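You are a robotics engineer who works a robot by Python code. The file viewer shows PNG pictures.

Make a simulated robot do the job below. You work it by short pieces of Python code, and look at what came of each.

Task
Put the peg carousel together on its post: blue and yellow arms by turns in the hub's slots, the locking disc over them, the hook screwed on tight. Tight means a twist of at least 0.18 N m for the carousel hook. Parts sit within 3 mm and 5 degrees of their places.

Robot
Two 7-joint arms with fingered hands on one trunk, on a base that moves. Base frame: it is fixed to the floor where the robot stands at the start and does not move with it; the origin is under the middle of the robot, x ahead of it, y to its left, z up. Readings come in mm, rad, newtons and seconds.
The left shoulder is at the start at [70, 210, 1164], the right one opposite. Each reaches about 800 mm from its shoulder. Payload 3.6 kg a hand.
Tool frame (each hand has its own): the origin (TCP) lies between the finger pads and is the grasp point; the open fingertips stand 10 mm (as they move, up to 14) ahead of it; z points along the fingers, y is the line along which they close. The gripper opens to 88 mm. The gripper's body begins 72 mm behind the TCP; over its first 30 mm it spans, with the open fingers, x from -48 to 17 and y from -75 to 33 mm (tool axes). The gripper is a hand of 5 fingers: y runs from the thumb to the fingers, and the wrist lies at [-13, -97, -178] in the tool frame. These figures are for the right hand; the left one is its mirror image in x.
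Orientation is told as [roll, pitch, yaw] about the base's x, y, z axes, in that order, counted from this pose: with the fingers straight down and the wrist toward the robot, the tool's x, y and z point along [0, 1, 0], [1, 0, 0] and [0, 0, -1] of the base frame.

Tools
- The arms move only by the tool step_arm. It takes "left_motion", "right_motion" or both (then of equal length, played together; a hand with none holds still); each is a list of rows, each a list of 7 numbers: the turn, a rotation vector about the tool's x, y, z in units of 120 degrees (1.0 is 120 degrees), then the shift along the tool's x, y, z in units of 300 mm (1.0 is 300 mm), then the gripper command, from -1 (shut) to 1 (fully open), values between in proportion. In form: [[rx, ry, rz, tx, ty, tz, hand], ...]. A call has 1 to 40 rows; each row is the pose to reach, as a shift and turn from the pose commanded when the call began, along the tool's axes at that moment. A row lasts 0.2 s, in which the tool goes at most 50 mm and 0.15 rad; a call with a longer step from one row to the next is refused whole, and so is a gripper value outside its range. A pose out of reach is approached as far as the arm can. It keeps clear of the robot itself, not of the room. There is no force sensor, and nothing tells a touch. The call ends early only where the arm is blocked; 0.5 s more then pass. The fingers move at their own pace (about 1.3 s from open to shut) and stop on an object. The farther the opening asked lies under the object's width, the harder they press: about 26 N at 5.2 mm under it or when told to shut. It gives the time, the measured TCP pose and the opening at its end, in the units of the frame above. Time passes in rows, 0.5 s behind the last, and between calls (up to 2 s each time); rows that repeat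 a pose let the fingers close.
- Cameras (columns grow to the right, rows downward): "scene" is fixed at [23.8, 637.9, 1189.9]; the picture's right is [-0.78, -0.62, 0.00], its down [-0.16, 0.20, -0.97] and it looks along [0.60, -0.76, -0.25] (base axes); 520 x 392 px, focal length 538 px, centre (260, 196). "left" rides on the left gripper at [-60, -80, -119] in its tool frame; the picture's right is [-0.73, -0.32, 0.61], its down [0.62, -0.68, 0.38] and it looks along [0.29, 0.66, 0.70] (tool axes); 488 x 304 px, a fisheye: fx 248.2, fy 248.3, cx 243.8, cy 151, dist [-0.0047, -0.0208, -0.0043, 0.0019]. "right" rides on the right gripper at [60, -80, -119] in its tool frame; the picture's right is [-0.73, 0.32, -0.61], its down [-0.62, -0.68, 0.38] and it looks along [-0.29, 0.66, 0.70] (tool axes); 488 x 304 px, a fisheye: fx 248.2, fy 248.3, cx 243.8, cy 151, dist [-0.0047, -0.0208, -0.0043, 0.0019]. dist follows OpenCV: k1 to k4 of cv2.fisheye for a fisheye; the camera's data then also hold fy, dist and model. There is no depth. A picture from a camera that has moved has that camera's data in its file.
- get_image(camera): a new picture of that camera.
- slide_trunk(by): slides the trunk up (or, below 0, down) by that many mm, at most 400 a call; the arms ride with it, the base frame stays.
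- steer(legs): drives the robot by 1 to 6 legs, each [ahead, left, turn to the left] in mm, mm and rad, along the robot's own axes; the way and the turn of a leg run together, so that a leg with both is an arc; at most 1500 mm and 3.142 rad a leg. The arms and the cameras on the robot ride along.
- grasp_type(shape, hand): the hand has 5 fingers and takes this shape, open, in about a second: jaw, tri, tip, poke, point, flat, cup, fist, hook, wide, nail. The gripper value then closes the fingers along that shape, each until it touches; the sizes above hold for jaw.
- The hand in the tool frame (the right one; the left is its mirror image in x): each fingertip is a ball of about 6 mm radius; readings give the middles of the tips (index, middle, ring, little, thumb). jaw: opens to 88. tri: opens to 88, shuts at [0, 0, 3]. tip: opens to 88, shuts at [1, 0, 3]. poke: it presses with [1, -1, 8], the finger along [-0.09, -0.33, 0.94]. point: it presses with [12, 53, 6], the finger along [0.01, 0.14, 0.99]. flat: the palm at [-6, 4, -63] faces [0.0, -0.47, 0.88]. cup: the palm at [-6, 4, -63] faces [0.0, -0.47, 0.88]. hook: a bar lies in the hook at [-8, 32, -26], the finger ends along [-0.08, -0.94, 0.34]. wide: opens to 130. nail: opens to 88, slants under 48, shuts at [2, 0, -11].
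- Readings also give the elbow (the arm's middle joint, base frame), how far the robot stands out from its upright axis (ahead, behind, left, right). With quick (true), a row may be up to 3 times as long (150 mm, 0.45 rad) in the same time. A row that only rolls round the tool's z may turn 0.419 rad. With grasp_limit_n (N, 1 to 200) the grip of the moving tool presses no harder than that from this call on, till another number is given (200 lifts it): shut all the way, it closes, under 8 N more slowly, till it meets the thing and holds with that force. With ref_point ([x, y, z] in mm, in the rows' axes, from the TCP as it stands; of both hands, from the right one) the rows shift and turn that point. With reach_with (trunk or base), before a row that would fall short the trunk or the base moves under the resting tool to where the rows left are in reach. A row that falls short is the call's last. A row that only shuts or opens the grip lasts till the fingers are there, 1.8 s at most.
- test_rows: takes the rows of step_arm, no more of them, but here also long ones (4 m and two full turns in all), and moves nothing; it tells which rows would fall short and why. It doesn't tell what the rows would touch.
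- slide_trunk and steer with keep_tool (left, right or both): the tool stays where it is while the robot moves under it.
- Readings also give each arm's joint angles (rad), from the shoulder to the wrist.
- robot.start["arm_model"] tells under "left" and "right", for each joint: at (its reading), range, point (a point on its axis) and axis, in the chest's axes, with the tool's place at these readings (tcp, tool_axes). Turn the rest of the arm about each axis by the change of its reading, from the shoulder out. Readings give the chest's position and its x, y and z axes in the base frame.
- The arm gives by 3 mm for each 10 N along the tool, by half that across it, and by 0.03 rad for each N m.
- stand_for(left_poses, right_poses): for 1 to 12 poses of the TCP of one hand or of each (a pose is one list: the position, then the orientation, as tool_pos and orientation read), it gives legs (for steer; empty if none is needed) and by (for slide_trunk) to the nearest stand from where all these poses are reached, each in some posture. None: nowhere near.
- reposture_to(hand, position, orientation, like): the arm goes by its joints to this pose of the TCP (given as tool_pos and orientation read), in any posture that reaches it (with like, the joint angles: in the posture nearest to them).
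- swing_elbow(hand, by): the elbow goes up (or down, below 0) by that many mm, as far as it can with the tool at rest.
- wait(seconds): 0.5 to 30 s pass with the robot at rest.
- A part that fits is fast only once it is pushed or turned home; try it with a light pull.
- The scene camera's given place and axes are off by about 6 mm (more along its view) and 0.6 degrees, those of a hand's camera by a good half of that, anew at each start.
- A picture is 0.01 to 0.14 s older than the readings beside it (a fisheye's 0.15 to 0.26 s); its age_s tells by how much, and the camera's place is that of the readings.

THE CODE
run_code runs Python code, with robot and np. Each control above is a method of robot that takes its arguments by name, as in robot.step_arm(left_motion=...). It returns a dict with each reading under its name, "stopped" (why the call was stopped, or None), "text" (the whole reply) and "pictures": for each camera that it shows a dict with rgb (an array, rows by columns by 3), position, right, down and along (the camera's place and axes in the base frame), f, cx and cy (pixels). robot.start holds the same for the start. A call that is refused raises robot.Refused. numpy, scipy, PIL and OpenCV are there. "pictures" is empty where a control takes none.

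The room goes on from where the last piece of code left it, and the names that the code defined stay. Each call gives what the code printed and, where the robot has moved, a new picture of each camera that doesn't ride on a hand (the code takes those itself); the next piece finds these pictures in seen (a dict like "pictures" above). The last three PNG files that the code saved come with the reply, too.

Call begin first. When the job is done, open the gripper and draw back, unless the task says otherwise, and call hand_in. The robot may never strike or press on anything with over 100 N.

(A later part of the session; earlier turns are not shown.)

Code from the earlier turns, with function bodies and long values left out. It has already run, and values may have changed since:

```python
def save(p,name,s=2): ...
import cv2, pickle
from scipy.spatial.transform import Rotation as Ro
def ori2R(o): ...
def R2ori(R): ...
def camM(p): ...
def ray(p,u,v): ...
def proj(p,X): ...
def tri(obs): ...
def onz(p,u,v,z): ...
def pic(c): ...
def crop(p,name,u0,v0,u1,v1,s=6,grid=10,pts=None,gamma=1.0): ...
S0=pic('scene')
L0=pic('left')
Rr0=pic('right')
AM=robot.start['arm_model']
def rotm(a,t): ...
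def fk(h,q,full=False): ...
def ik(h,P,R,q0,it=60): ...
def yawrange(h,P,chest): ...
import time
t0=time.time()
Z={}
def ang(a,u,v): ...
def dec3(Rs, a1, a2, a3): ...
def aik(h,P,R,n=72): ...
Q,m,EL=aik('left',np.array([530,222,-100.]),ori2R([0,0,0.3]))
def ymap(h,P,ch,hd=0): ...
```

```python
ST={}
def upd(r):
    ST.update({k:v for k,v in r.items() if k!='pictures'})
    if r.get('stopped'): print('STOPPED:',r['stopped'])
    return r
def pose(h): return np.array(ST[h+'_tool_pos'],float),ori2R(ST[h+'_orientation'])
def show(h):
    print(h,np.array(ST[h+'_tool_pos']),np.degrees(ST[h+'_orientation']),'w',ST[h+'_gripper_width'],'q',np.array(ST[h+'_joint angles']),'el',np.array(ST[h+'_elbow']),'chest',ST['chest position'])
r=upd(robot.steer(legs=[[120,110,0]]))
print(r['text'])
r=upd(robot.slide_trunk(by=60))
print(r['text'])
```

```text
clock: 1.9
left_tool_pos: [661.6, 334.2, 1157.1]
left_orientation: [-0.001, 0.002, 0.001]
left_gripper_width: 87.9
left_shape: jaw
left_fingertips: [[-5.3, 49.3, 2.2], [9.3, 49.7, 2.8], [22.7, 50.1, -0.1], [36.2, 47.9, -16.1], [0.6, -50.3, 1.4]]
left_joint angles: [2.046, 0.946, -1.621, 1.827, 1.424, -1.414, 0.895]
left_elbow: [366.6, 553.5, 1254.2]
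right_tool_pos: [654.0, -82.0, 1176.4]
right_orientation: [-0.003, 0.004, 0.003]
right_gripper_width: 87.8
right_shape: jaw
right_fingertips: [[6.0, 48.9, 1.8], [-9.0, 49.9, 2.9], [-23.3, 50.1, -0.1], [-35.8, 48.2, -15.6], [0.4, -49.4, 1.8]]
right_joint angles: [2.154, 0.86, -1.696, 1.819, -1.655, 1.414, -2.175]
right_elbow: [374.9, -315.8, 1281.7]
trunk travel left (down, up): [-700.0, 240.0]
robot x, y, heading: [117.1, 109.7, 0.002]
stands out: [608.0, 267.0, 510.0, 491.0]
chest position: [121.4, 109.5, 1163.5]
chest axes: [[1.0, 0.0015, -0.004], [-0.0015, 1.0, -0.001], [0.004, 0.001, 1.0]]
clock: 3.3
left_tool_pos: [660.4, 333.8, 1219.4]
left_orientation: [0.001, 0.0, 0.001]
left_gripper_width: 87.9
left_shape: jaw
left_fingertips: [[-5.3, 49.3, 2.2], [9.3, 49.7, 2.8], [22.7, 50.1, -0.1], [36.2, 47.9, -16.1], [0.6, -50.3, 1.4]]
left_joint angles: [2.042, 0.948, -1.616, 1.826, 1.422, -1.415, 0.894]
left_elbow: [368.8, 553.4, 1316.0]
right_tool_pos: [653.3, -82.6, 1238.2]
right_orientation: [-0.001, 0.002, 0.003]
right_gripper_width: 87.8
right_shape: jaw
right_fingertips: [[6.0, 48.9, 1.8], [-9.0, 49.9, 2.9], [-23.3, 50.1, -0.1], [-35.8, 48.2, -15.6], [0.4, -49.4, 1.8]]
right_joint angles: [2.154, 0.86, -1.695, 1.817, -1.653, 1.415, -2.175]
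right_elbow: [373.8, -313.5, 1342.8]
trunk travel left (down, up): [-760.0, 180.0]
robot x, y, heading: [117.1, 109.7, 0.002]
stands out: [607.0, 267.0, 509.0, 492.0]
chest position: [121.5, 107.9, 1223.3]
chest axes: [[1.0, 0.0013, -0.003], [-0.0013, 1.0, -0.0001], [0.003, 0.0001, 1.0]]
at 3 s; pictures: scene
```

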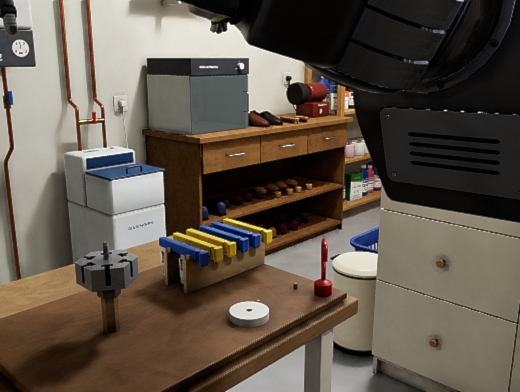

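```python
CMD={h:pose(h) for h in ('left','right')}
GR={'left':88.,'right':88.}
WMAX={'left':88.,'right':88.}
def gv(h,w): return float(np.clip(2*w/WMAX[h]-1,-1,1))
def rows_for(h,wps,step=35,rstep=0.13,hold=0):
    P0,Rr=CMD[h]; Pa,Ra=P0,Rr; rows=[]; poses=[]
    for wp in wps:
        P,R,w=wp[:3]; st=wp[3] if len(wp)>3 else step
        P=np.array(P,float); rv=Ro.from_matrix(Ra.T@R).as_rotvec()
        n=max(1,int(np.ceil(max(np.linalg.norm(P-Pa)/st,np.linalg.norm(rv)/rstep))))
        for k in range(1,n+1):
            Pk=Pa+(P-Pa)*k/n; Rk=Ra@Ro.from_rotvec(rv*k/n).as_matrix(); poses.append((Pk,Rk,w))
        Pa,Ra=P,R
    poses+=[poses[-1]]*hold
    return poses
def torows(h,poses):
    P0,Rr=CMD[h]
    return [[*map(float,Ro.from_matrix(Rr.T@R).as_rotvec()/np.radians(120)),*map(float,Rr.T@(P-P0)/300),gv(h,w)] for P,R,w in poses]
def play(h,poses,**kw):
    r=None
    while poses:
        n=0;Rr=CMD[h][1]
        while n<min(40,len(poses)) and np.abs(Ro.from_matrix(Rr.T@poses[n][1]).as_rotvec()).max()<2.0 and np.abs(Rr.T@(poses[n][0]-CMD[h][0])).max()<295: n+=1
        ch,poses=poses[:n],poses[n:]
        r=upd(robot.step_arm(**{h+'_motion':torows(h,ch)},**kw))
        CMD[h]=(ch[-1][0].copy(),ch[-1][1].copy()); GR[h]=ch[-1][2]
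        if r['stopped']:
            print(r['text'][:400]); CMD[h]=pose(h); return r
    return r
def err(h):
    P,R=pose(h); return P-CMD[h][0],np.degrees(Ro.from_matrix(R@CMD[h][1].T).as_rotvec())
def RY(yaw,pitch=0,roll=0): return ori2R(np.radians([roll,pitch,yaw]))
def go(h,P=None,R=None,w=None,step=35,hold=1,rstep=0.13,v=True,**kw):
    P=CMD[h][0] if P is None else P; R=CMD[h][1] if R is None else R; w=GR[h] if w is None else w
    r=play(h,rows_for(h,[(P,R,w)],step,rstep,hold),**kw)
    if v: print(h,'at',pose(h)[0],np.degrees(ST[h+'_orientation']),'err',*err(h),'w',ST[h+'_gripper_width'])
    return r
def grip(h,w,**kw): return go(h,w=w,hold=1,**kw)
for sh in ('tri','tip','jaw'):
    upd(robot.grasp_type(shape=sh,hand='left'))
    print(sh,ST['left_fingertips'])
    for w in (40,24,10):
        grip('left',w); print(w,ST['left_fingertips'])
        if w==24: save(pic('left'),sh+'.png')
```

```text
tri [[-6.7, 49.1, 2.5], [6.6, 49.8, 3.2], [22.3, -6.1, -42.2], [31.1, -8.4, -45.9], [0.6, -50.3, 1.4]]
left at [ 657.6  333.7 1219.4] [0.06 0.   0.06] err [-2.8 -0.1  0. ] [0. 0. 0.] w 40.3
40 [[-6.8, 25.5, 3.0], [6.9, 26.6, 2.6], [21.1, -6.0, -45.9], [29.8, -7.0, -51.4], [0.1, -27.0, 1.7]]
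left at [ 657.7  334.  1219.3] [0.06 0.   0.06] err [-2.7  0.2 -0.1] [0. 0. 0.] w 21.9
24 [[-7.4, 14.9, 3.4], [6.4, 15.9, 2.0], [20.7, -6.3, -47.7], [31.2, -7.3, -52.0], [0.4, -13.3, 0.7]]
left at [ 657.7  334.  1219.3] [0.06 0.   0.06] err [-2.7  0.2 -0.1] [0. 0. 0.] w 10.6
10 [[-6.7, 11.8, 2.7], [7.2, 11.3, 2.4], [20.7, -6.3, -47.7], [31.2, -7.3, -52.0], [-1.0, -10.5, 1.8]]
tip [[-1.1, 48.4, 2.1], [7.3, -3.5, -38.4], [20.7, -6.3, -47.7], [31.2, -7.3, -52.0], [-0.2, -50.0, 1.0]]
left at [ 657.7  334.  1219.3] [0.06 0.   0.06] err [-2.7  0.2 -0.1] [0. 0. 0.] w 38.3
40 [[0.6, 24.4, 2.8], [7.5, -2.8, -39.5], [20.6, -5.4, -45.6], [29.8, -6.9, -52.7], [-0.5, -26.0, 2.6]]
left at [ 657.7  334.  1219.3] [0.06 0.   0.06] err [-2.7  0.2 -0.1] [0. 0. 0.] w 22.9
24 [[-0.6, 16.6, 2.2], [6.5, -2.9, -41.0], [20.6, -5.4, -45.6], [31.3, -6.9, -52.2], [-0.2, -17.7, 1.8]]
left at [ 657.7  334.  1219.3] [0.06 0.   0.06] err [-2.7  0.2 -0.1] [0. 0. 0.] w 10.0
10 [[-1.1, 10.5, 2.9], [6.5, -2.9, -41.0], [21.4, -5.4, -47.2], [30.3, -6.8, -52.4], [0.2, -11.7, 1.8]]
jaw [[-3.1, 48.5, 3.2], [9.9, 45.0, 3.9], [24.3, 43.7, 1.4], [35.8, 39.7, -11.2], [0.2, -48.5, 1.4]]
left at [ 657.7  334.  1219.3] [0.06 0.   0.06] err [-2.7  0.2 -0.1] [0. 0. 0.] w 40.3
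40 [[-5.0, 25.9, 2.6], [8.6, 25.9, 2.9], [23.3, 26.5, -0.8], [35.0, 28.1, -10.3], [0.2, -26.2, 1.5]]
left at [ 657.7  334.  1219.3] [0.06 0.   0.06] err [-2.7  0.2 -0.1] [0. 0. 0.] w 22.1
24 [[-5.5, 16.3, 3.1], [8.3, 18.2, 2.7], [23.1, 19.3, 0.3], [36.2, 20.4, -9.7], [-0.1, -16.3, 1.4]]
left at [ 657.7  334.  1219.3] [0.06 0.   0.06] err [-2.7  0.2 -0.1] [0. 0. 0.] w 7.2
10 [[-5.1, 9.9, 2.6], [9.9, 11.2, 3.3], [23.1, 11.2, -0.4], [35.9, 13.0, -9.6], [0.1, -10.2, 3.7]]
at 20 s; pictures: scene, tri.png, tip.png, jaw.png
```

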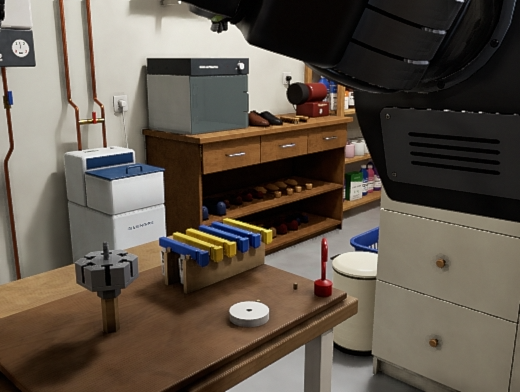

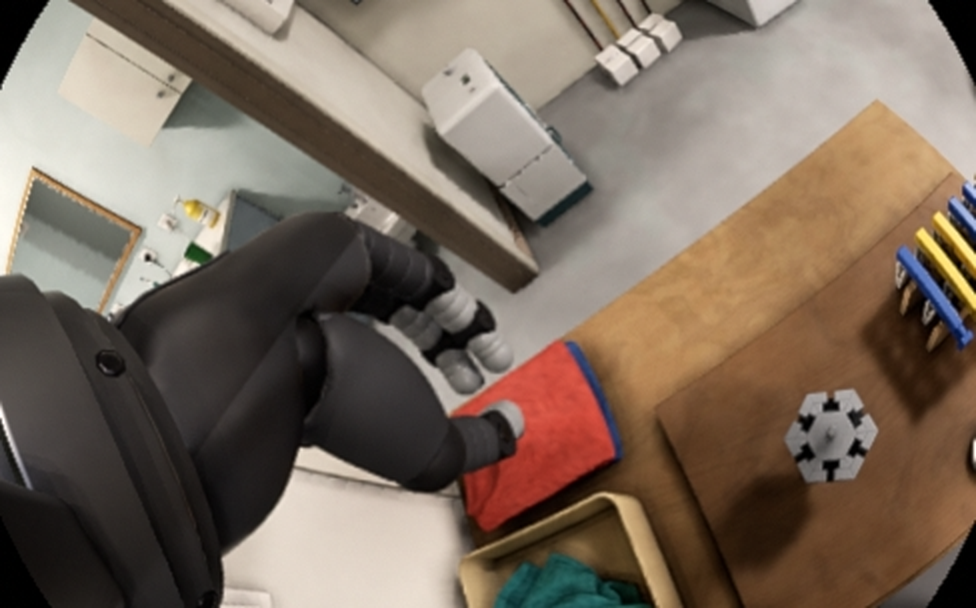

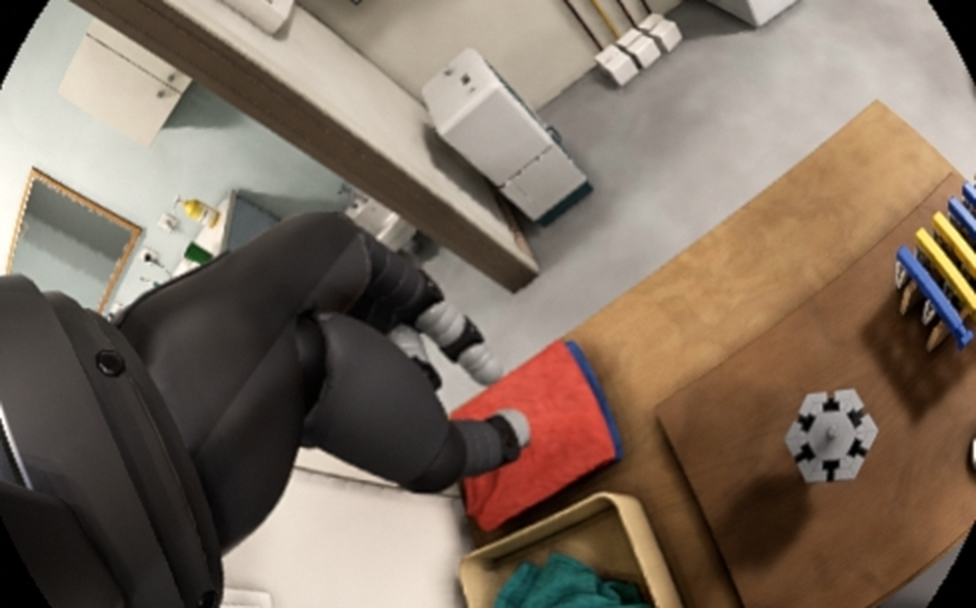

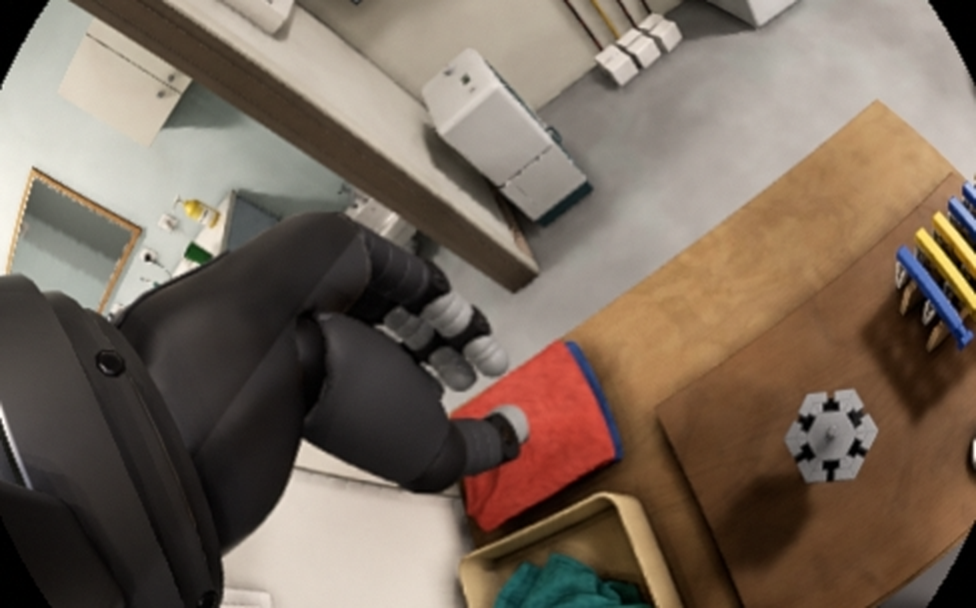

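```python
upd(robot.grasp_type(shape='tri',hand='left'));GR['left']=88
upd(robot.grasp_type(shape='tri',hand='right'));GR['right']=88
CMD={h:pose(h) for h in ('left','right')}
VIEWS=[]
def snap(h,tag=''):
    r=robot.get_image(camera=h); p=r['pictures'][h]; p['cam']=h; p['tag']=tag
    if h!='scene':
        p['tp'],p['tR']=pose(h); p['cmd']=(CMD[h][0].copy(),CMD[h][1].copy()); p['tips']=np.array(ST[h+'_fingertips']); p['q']=np.array(ST[h+'_joint angles'])
    VIEWS.append(p); p['id']=len(VIEWS)-1
    return p
HUB=np.array([619,229,922.])
def radial(a,r,z): return np.array([HUB[0]+r*np.cos(np.radians(a)),HUB[1]+r*np.sin(np.radians(a)),z])
go('left',radial(88,70,1090),RY(-2),24,hold=3);show('left');a=snap('left','hub')
go('left',radial(88,70,1000),RY(-2),24,hold=3);show('left');b=snap('left','hub')
save(a,'a.png');save(b,'b.png')
```

```text
left at [ 619.  298. 1088.] [-0.06  0.4  -1.78] err [-2.44 -0.96 -2.  ] [-0.04  0.4   0.22] w 26.0
left [ 619.  298. 1088.] [-0.06  0.4  -1.78] w 26.0 q [ 2.04  0.98 -1.97  2.15  1.18 -1.17  1.24] el [ 362.2  557.9 1303.3] chest [121.3, 107.9, 1223.7]
left at [620.7 297.1 998.8] [-0.06  0.4  -1.78] err [-0.74 -1.86 -1.2 ] [-0.04  0.4   0.22] w 25.9
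left [620.7 297.1 998.8] [-0.06  0.4  -1.78] w 25.9 q [ 1.83  0.95 -2.04  2.14  0.9  -1.06  1.39] el [ 380.1  553.8 1264.3] chest [120.2, 108.8, 1226.2]
at 25 s; pictures: scene, a.png, b.png
```

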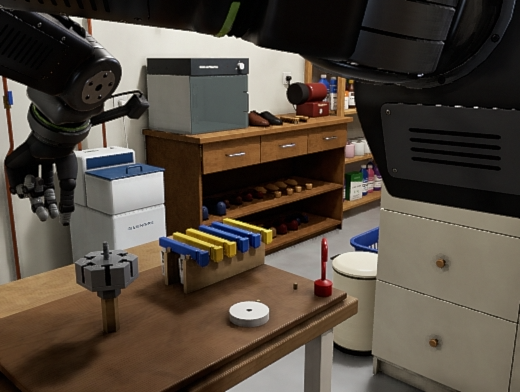

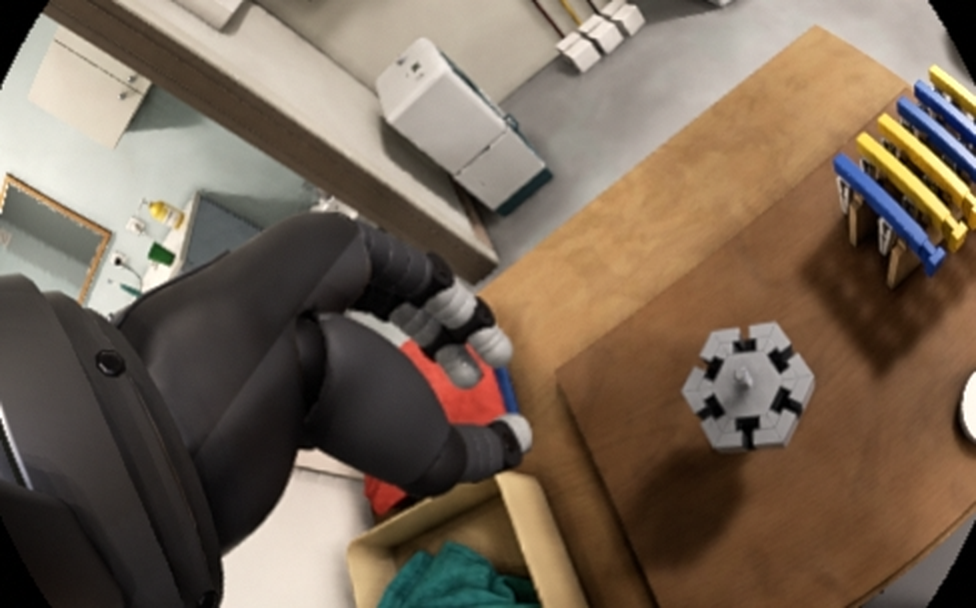

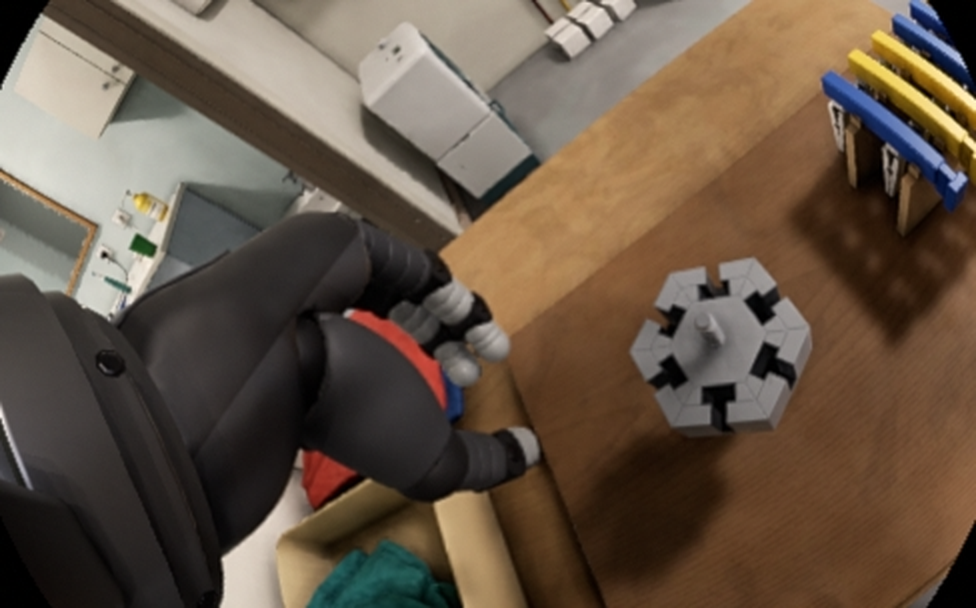

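```python
print(tri([(a,350/2,545/2),(b,280/2,540/2),(L0,349/2,510/2)]))
print(onz(b,490/2,495/2,900),onz(a,530/2,475/2,900))
go('left',radial(88,70,950),RY(-2),24,hold=3);c=snap('left','hub')
go('left',radial(88,70,985),RY(-2),24,hold=0,v=False)
go('left',radial(148,70,985),RY(58),24,hold=0,v=False)
go('left',radial(148,70,950),RY(58),24,hold=3);show('left');d=snap('left','hub')
crop(c,'a.png',250,90,430,250,s=7);crop(d,'b.png',250,90,430,250,s=7)
```

```text
(array([732.31, 649.71, 860.84]), [array([0.2, 0.2]), array([0.2, 0.4]), array([-0.3, -0.4])])
[639.3  375.33 900.  ] [672.04 394.08 900.  ]
left at [621.9 298.4 947.4] [-0.06  0.4  -1.78] err [ 0.46 -0.56 -2.6 ] [-0.04  0.4   0.22] w 25.9
left at [558.5 263.7 948.3] [ 0.11  0.   58.04] err [-1.14 -2.39 -1.7 ] [0.06 0.1  0.04] w 25.9
left [558.5 263.7 948.3] [ 0.11  0.   58.04] w 25.9 q [ 2.05  0.29 -2.44  2.11  1.34 -1.33  2.75] el [ 464.3  388.7 1340.2] chest [119.8, 107.4, 1223.8]
at 31 s; pictures: scene, a.png, b.png
```

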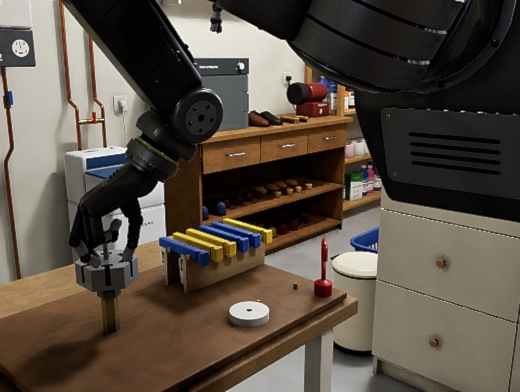

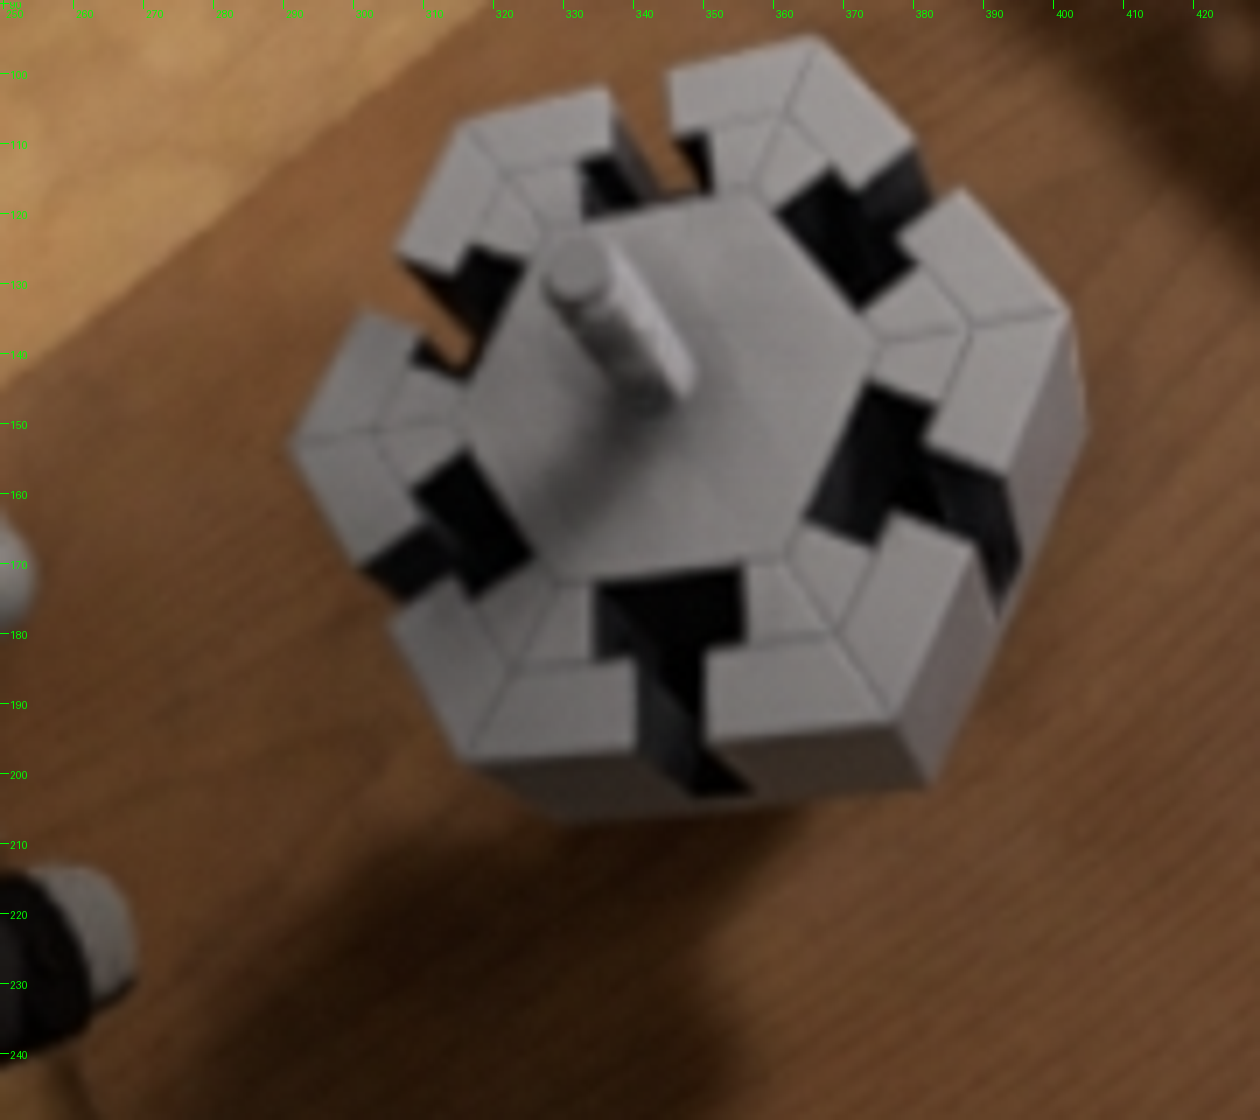

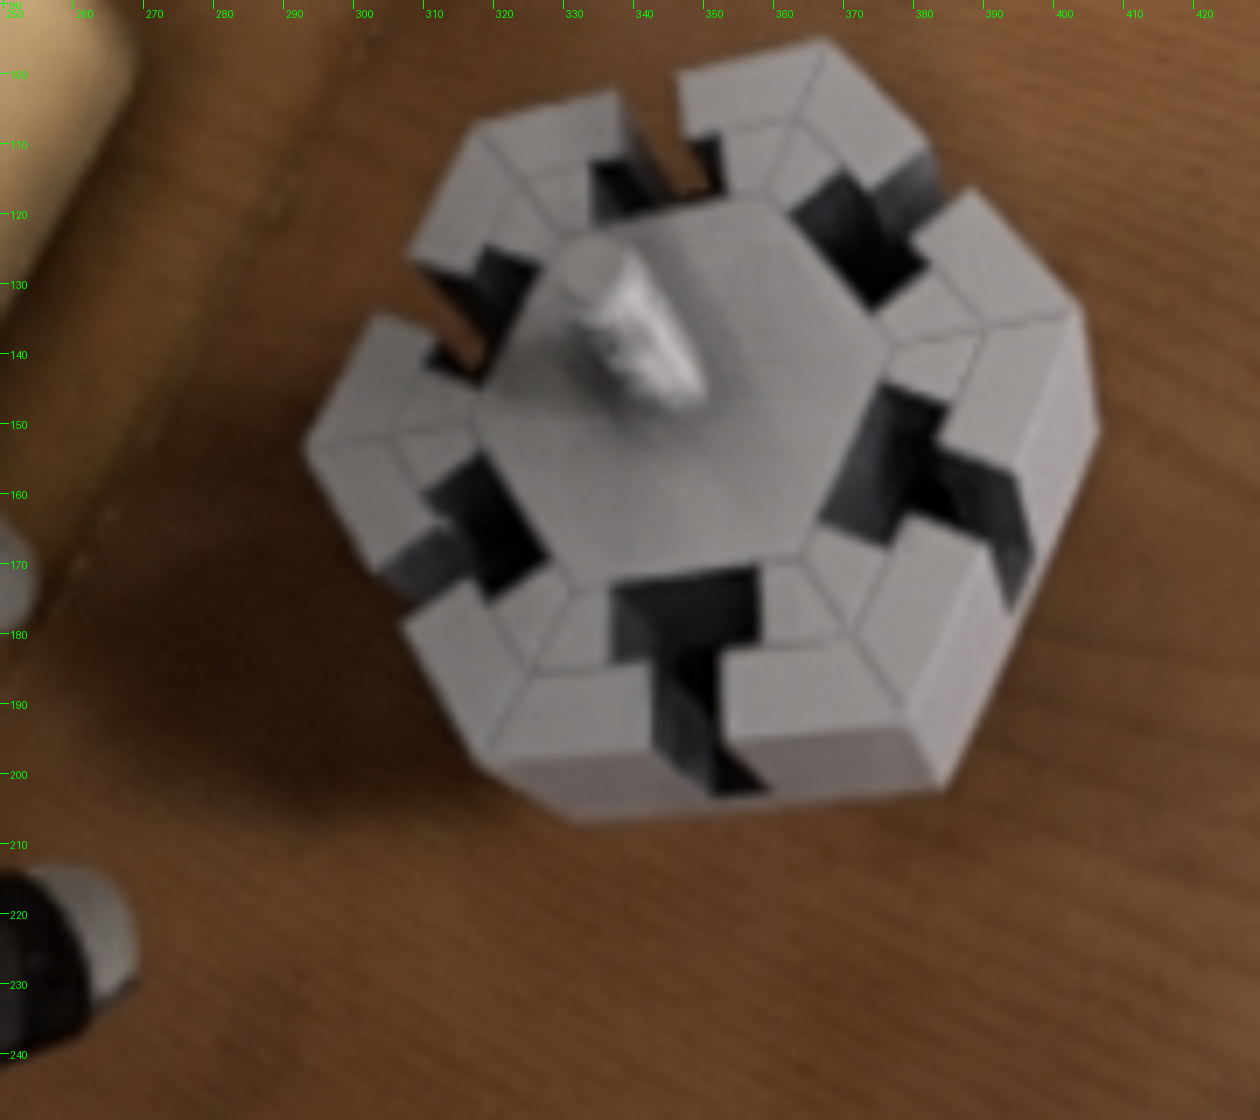

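```python
def cp(x,y,u0=250,v0=90,s=7): return (x/s+u0-.5,y/s+v0-.5)
hexp=[(460,123),(815,35),(1068,310),(897,718),(462,760),(290,443)]
H=np.array([onz(c,*cp(*q),922) for q in hexp]);ce=H.mean(0);print(ce,np.linalg.norm(H-ce,axis=1),np.degrees(np.arctan2(*(H-ce)[:,1::-1].T)))
T=[(594,585),(743,565),(746,642),(705,650),(705,740),(636,746),(636,657),(594,660)]
TT=np.array([onz(c,*cp(*q),922) for q in T])-ce
an=np.arctan2(TT[:,1].mean(),TT[:,0].mean());print(np.degrees(an),TT@rotm([0,0,1],an))
def arc(h,a0,a1,z,off,r=70,w=None):
    w=GR[h] if w is None else w
    n=max(1,int(abs(a1-a0)/7)); wps=[(radial(a,r,z),RY(a+off),w) for a in np.linspace(a0,a1,n+1)]
    r_=play(h,rows_for(h,wps,hold=1)); print(h,'at',pose(h)[0],np.degrees(ST[h+'_orientation']),'err',*err(h)); return r_
go('left',radial(148,70,985),v=False)
arc('left',148,28,985,-90)
go('left',radial(28,70,950),hold=3);show('left');snap('left','hub')
go('left',radial(28,70,985),v=False)
arc('left',28,-22,985,-90);show('left');snap('left','hub')
go('left',[650,140,985],RY(-94.5),hold=3);show('left');e=snap('left','both')
go('left',[640,65,940],RY(-94.5),hold=3);show('left');f=snap('left','rack')
save(e,'a.png');save(f,'b.png',3)
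```

```text
[622.97 234.59 922.  ] [40.04 40.09 39.96 40.28 40.01 39.99] [  -4.08  -64.19 -124.91  176.04  115.47   55.12]
145.39693107008986 [[19.29 -7.19  0.  ]
 [19.26  7.11  0.  ]
 [26.37  7.14  0.  ]
 [26.66  3.32  0.  ]
 [34.78  3.21  0.  ]
 [34.73 -3.19  0.  ]
 [26.57 -3.19  0.  ]
 [26.42 -7.21  0.  ]]
left at [681.  261.3 984.2] [ -0.46  -0.29 -62.17] err [ 0.19 -0.56 -0.8 ] [-0.47  0.27 -0.17]
left at [683.  261.9 949.1] [ -0.06  -0.17 -61.88] err [ 2.19  0.04 -0.9 ] [-0.18 -0.03  0.12] w 25.9
left [683.  261.9 949.1] [ -0.06  -0.17 -61.88] w 25.9 q [ 1.62  0.79 -1.96  1.54  1.96 -0.62 -0.56] el [ 422.8  517.1 1224.6] chest [120.8, 109.3, 1226.6]
left at [684.6 201.2 986.4] [  -0.11   -0.34 -112.01] err [ 0.7  -1.58  1.4 ] [-0.28  0.24 -0.01]
left [684.6 201.2 986.4] [  -0.11   -0.34 -112.01] w 25.9 q [ 1.53  0.45 -1.69  1.06  2.26 -1.33 -1.48] el [ 473.3  426.5 1203.4] chest [122.4, 107.5, 1218.6]
left at [652.1 137.5 985.2] [ -0.17  -0.34 -94.65] err [ 2.1 -2.5  0.2] [-0.33  0.2  -0.15] w 25.9
left [652.1 137.5 985.2] [ -0.17  -0.34 -94.65] w 25.9 q [ 1.59  0.5  -1.77  1.41  2.15 -0.95 -0.97] el [ 470.1  438.4 1218.3] chest [121.8, 108.6, 1220.9]
left at [642.7  62.2 940.2] [  0.     0.11 -94.31] err [ 2.7 -2.8  0.2] [ 0.11 -0.01  0.19] w 25.9
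left [642.7  62.2 940.2] [  0.     0.11 -94.31] w 25.9 q [ 1.51  0.3  -1.82  1.32  2.08 -0.82 -0.88] el [ 486.9  383.6 1196.3] chest [121.7, 108.2, 1220.7]
at 44 s; pictures: scene, a.png, b.png
```

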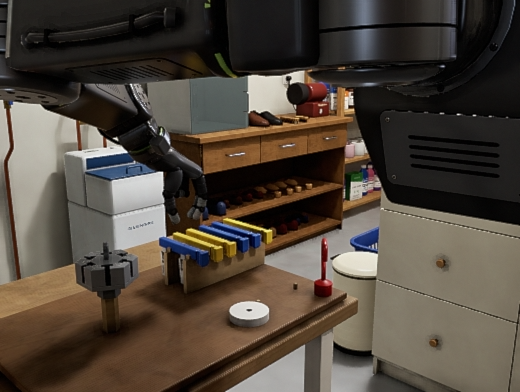

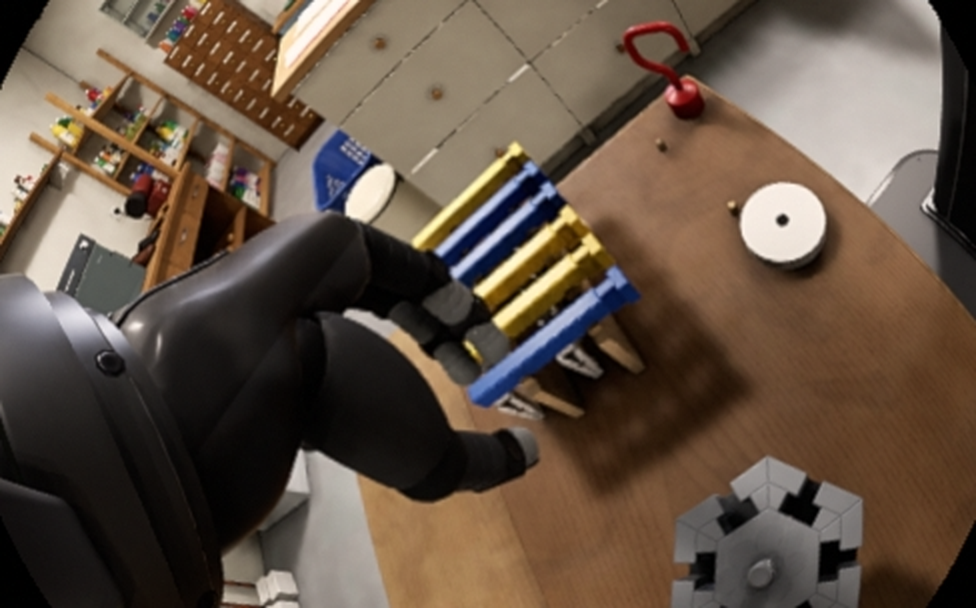

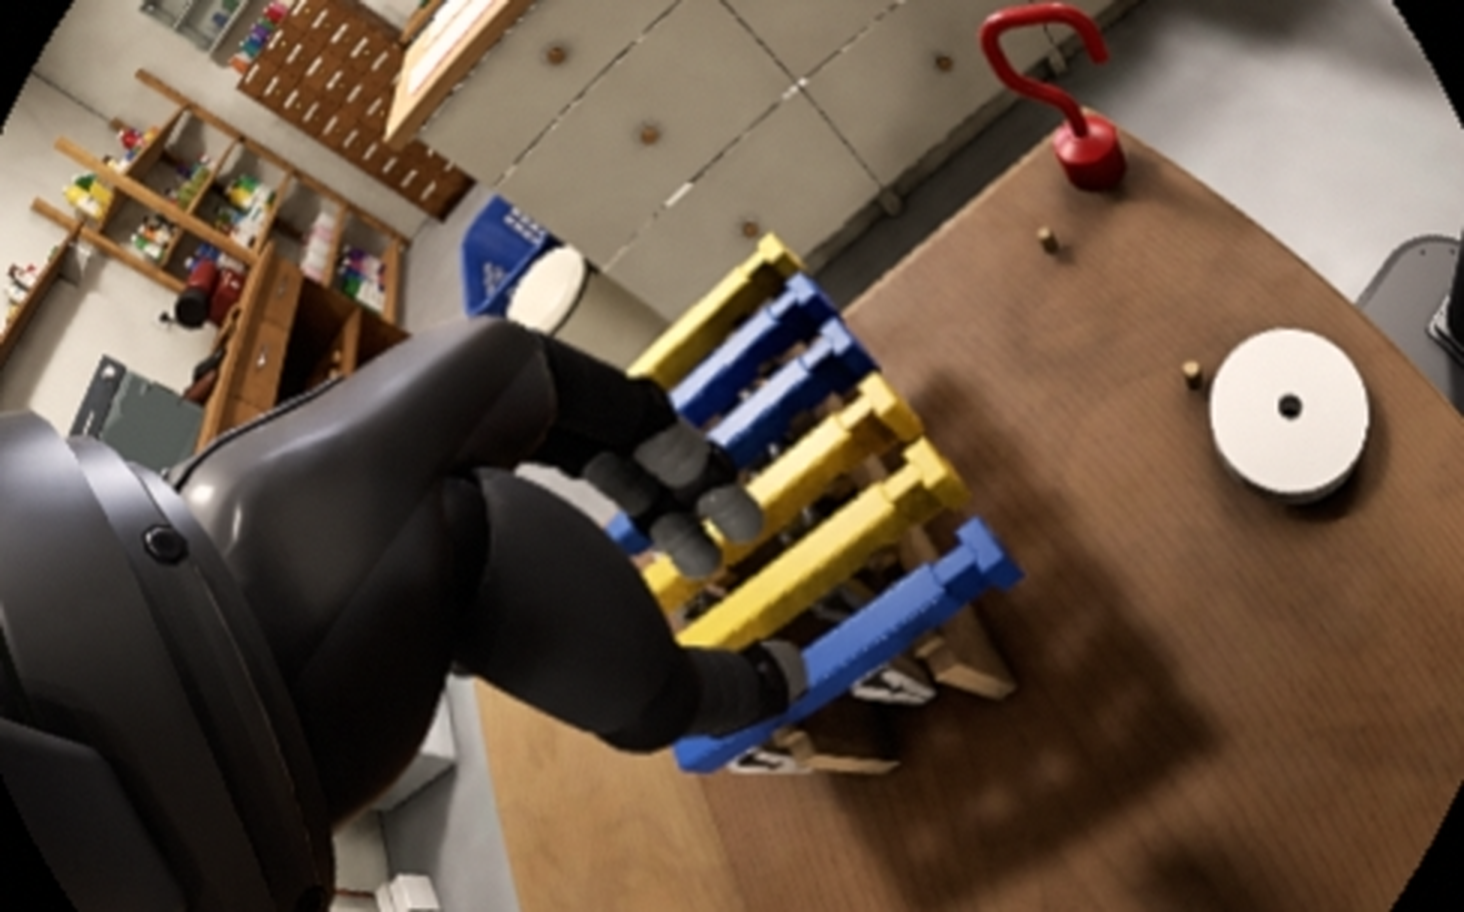

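```python
crop(f,'a.png',220,130,360,270,s=9,gamma=.8)
go('left',[640,120,925],RY(-94.5),hold=3);g=snap('left','rack')
crop(g,'b.png',200,70,340,210,s=9,gamma=.8)
go('left',[640,120,960],RY(-94.5),v=False)
go('left',[660,125,960],RY(-20),v=False)
go('left',[660,125,925],RY(-20),hold=3);show('left');h_=snap('left','rack')
crop(h_,'c.png',260,50,440,230,s=7,gamma=.8)
```

```text
left at [639.9 117.4 924.8] [  0.     0.   -94.31] err [-0.1 -2.6 -0.2] [0.   0.   0.19] w 25.9
left at [659.4 121.2 925.6] [  0.29   0.11 -19.88] err [-0.6 -3.8  0.6] [0.31 0.01 0.12] w 25.9
left [659.4 121.2 925.6] [  0.29   0.11 -19.88] w 25.9 q [ 1.7   0.38 -2.09  1.76  0.87 -0.85  1.42] el [ 479.   412.  1238.7] chest [120.4, 107.5, 1215.2]
at 50 s; pictures: scene, a.png, b.png, c.png
```

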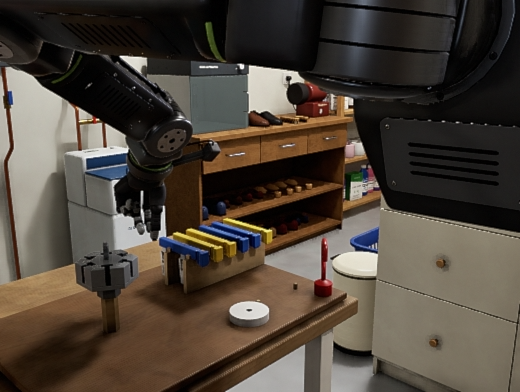

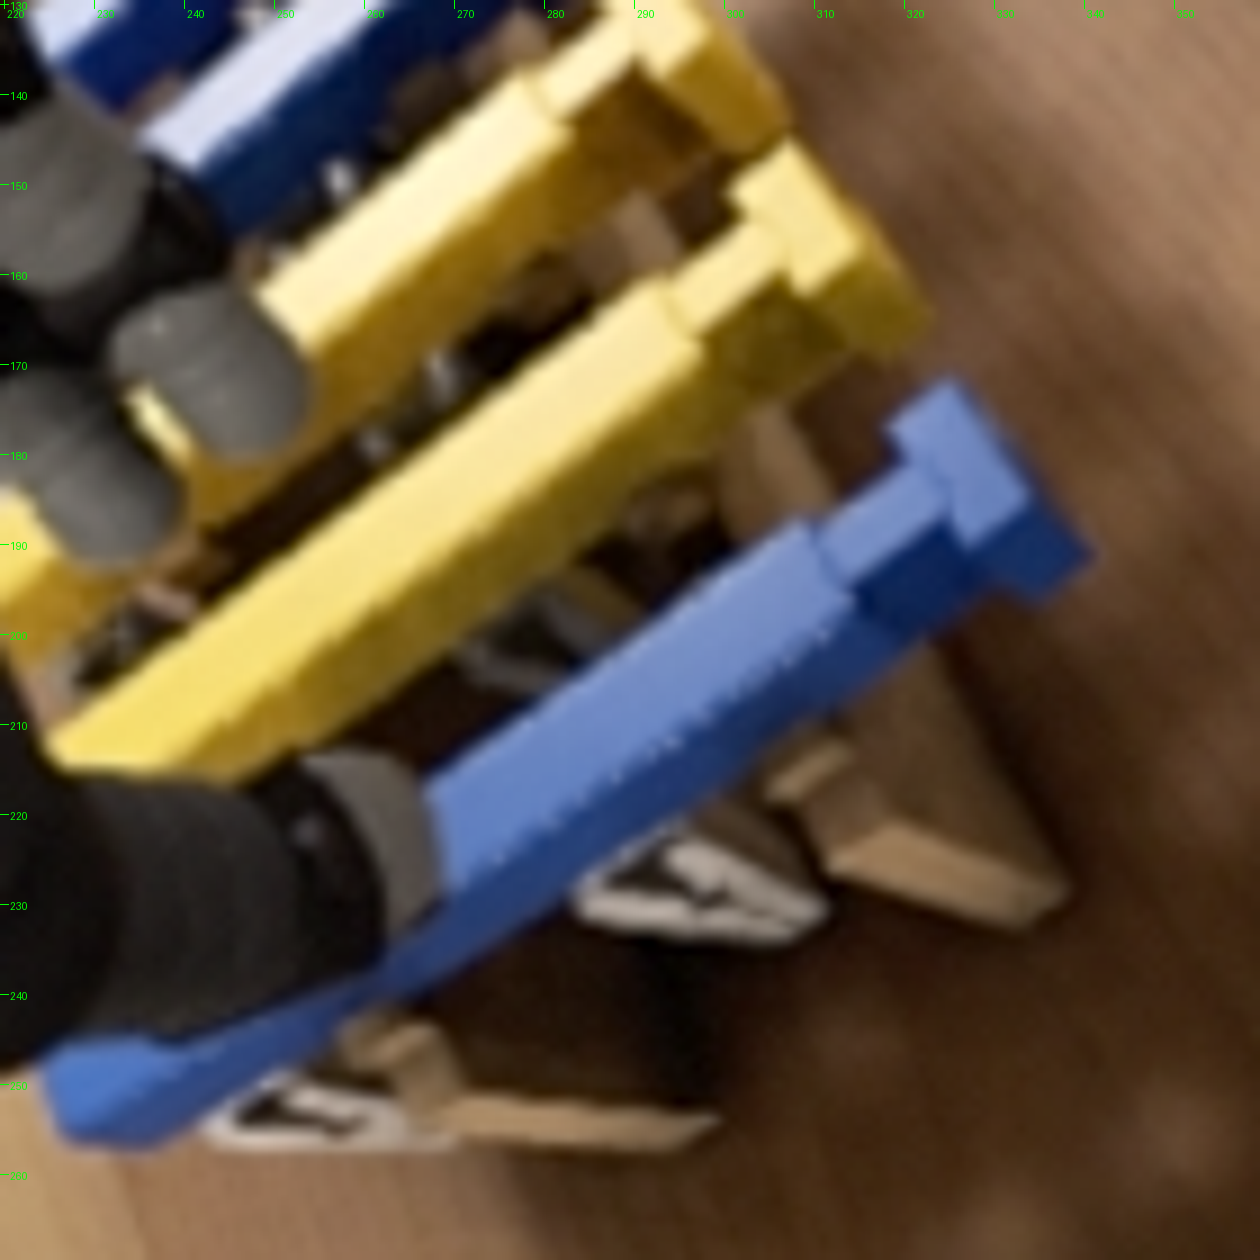

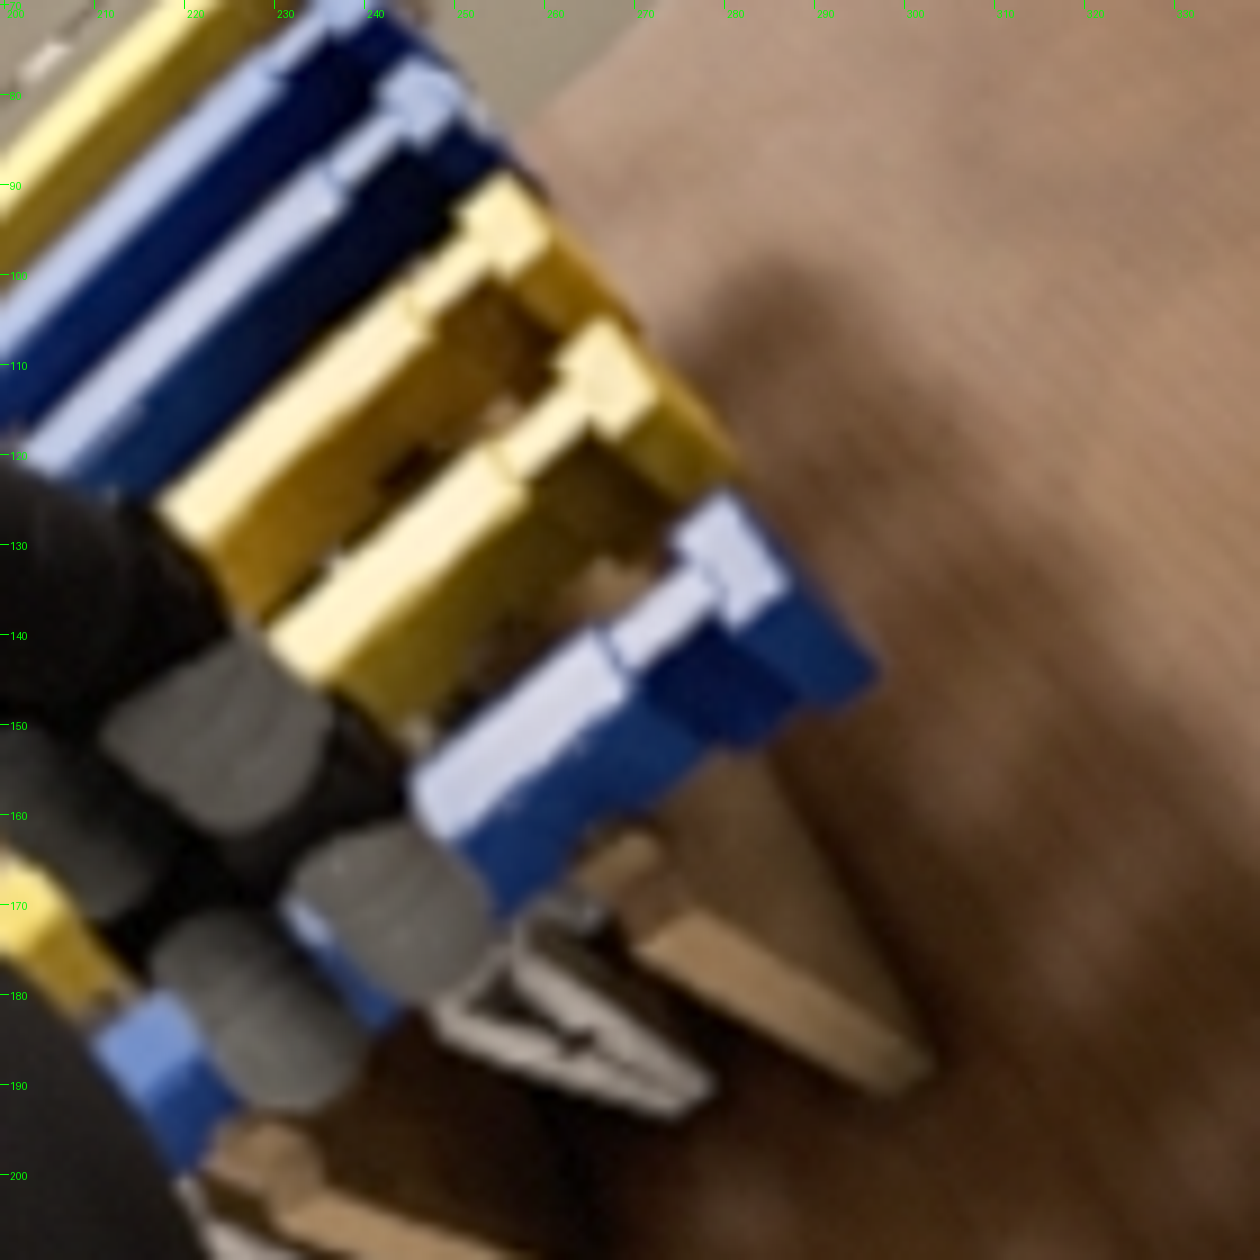

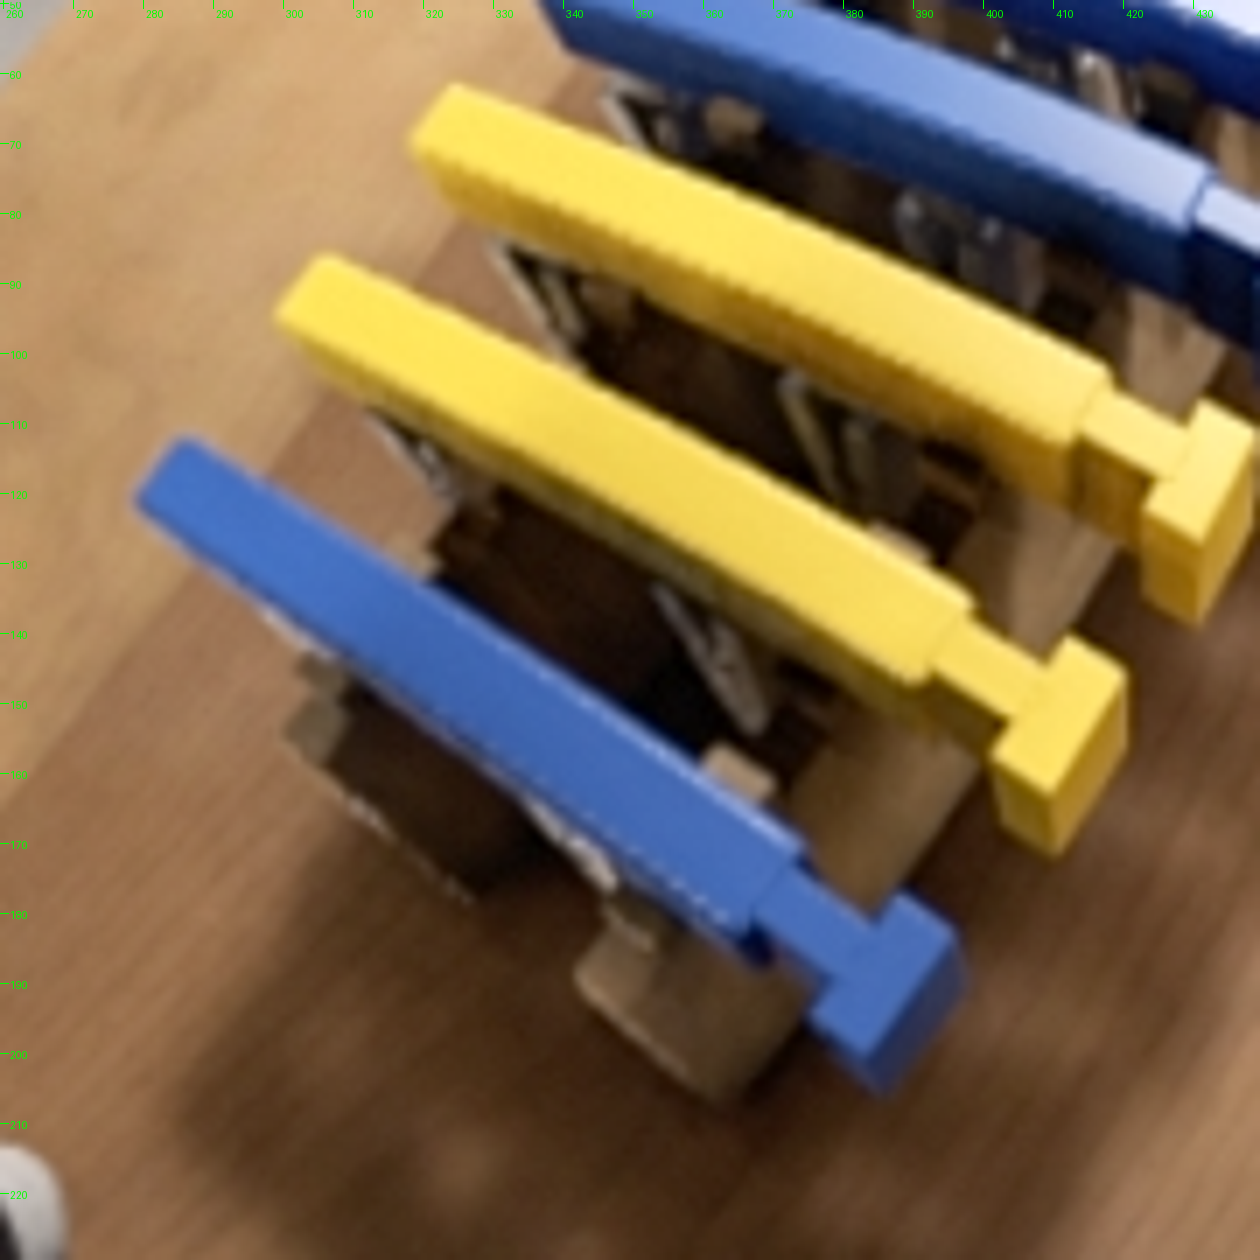

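```python
from scipy.ndimage import map_coordinates, gaussian_filter
for p in VIEWS[:4]:
    print(p['tR'].T@(p['position']-p['tp']), (camM(p)@p['tR']).round(4).ravel().tolist())
def cpf(p,x,y,u0,v0,s): return (p,x/s+u0-.5,y/s+v0-.5)
F=lambda x,y:cpf(f,x,y,220,130,9);G=lambda x,y:cpf(g,x,y,200,70,9);Hh=lambda x,y:cpf(h_,x,y,260,50,7)
pts={'h_in_far':[F(950,376),G(727,488),Hh(955,935)],'h_in_near':[F(1031,492),G(787,587),Hh(868,1050)],'h_out_far':[F(887,427),G(673,538),Hh(903,890)],'h_out_near':[F(968,545),G(735,632),Hh(812,1003)],
'h_in_near_bot':[F(1097,555),G(881,672),Hh(882,1097)],'bar_near':[F(855,600),G(635,690),Hh(748,935)],'bar_far':[F(808,518),G(598,625),Hh(808,850)],'end_near':[F(62,1100),Hh(133,500)]}
for k,v in pts.items(): print(k,*tri(v))
```

```text
[ -57.99  -79.79 -120.09] [-0.7261, -0.3241, 0.6064, 0.6241, -0.6809, 0.3834, 0.2886, 0.6568, 0.6967]
[ -59.28  -79.35 -119.89] [-0.7252, -0.3244, 0.6073, 0.6251, -0.6801, 0.3831, 0.2887, 0.6575, 0.696]
[ -57.59  -79.6  -119.69] [-0.7263, -0.3237, 0.6064, 0.6236, -0.6814, 0.3832, 0.2892, 0.6565, 0.6967]
[ -60.16  -77.35 -120.22] [-0.7259, -0.3244, 0.6065, 0.6235, -0.6826, 0.3811, 0.2904, 0.6549, 0.6977]
h_in_far [598.71  63.16 895.79] [array([3.9, 2.3]), array([-1.5, -1.1]), array([ 0.4, -3.2])]
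h_in_near [600.03  75.35 894.59] [array([3.4, 2.9]), array([-1.3, -1.6]), array([ 0.7, -3. ])]
h_out_far [605.5   61.95 894.46] [array([3.7, 2.2]), array([-1.4, -1.1]), array([ 0.2, -3.1])]
h_out_near [606.57  74.76 894.21] [array([3.3, 2.6]), array([-1.7, -1.2]), array([ 0.9, -2.4])]
h_in_near_bot [600.    76.38 877.59] [array([3.2, 2.6]), array([-1.3, -1.4]), array([ 0.7, -2.7])]
bar_near [616.11  72.54 894.93] [array([3.8, 2.6]), array([-0.9, -1.5]), array([-0.1, -3.6])]
bar_far [615.62  63.22 894.14] [array([3.3, 2.3]), array([-0.9, -1.3]), array([-0. , -3.2])]
end_near [692.82  69.76 911.89] [array([2.6, 0.2]), array([-1.4, -2.3])]
at 50 s; pictures: none, as the robot has not moved
```

```python
print(h_['position'],h_['tp'])
ims=[]
for i in range(4):
    r=robot.get_image(camera='left');p=r['pictures']['left'];ims.append(p)
    if i==0: print(r.keys())
    upd(robot.wait(seconds=0.5));P,R=pose('left')
    print(p['position'],P,R.T@(p['position']-P),ST['chest position'],ST['left_joint angles'],ST['robot x, y, heading'])
def shift(a,b,box=(280,60,440,220)):
    A=a['rgb'][box[1]:box[3],box[0]:box[2]].mean(2).astype(np.float32);B=b['rgb'][box[1]:box[3],box[0]:box[2]].mean(2).astype(np.float32)
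    w=np.eye(2,3,dtype=np.float32);cc,w=cv2.findTransformECC(A,B,w,cv2.MOTION_TRANSLATION);return w[:,2]
for p in ims: print(shift(h_,p))
```

```text
[ 565.2   94.  1044.9] [659.4 121.2 925.6]
dict_keys(['stopped', 'text', 'taken', 'pictures'])
[ 565.2   94.  1044.9] [659.3 121.  925.5] [ -56.8   -79.55 -119.53] [120.4, 107.5, 1215.2] [1.703, 0.384, -2.089, 1.761, 0.873, -0.846, 1.421] [117.1, 109.7, 0.002]
[ 565.1   93.9 1044.9] [659.4 121.1 925.5] [ -57.05  -79.67 -119.53] [120.5, 107.5, 1215.2] [1.703, 0.384, -2.089, 1.761, 0.873, -0.846, 1.421] [117.1, 109.7, 0.002]
[ 565.2   93.9 1044.9] [659.4 121.1 925.5] [ -57.02  -79.57 -119.53] [120.5, 107.5, 1215.2] [1.703, 0.384, -2.089, 1.761, 0.873, -0.846, 1.421] [117.1, 109.7, 0.002]
[ 565.2   94.  1044.9] [659.4 121.1 925.5] [ -56.92  -79.61 -119.53] [120.5, 107.5, 1215.2] [1.703, 0.384, -2.089, 1.761, 0.873, -0.846, 1.421] [117.1, 109.7, 0.002]
[-0.   -0.01]
[-0.15 -0.1 ]
[-0.12 -0.07]
[-0.15 -0.09]
at 52 s; pictures: scene
```

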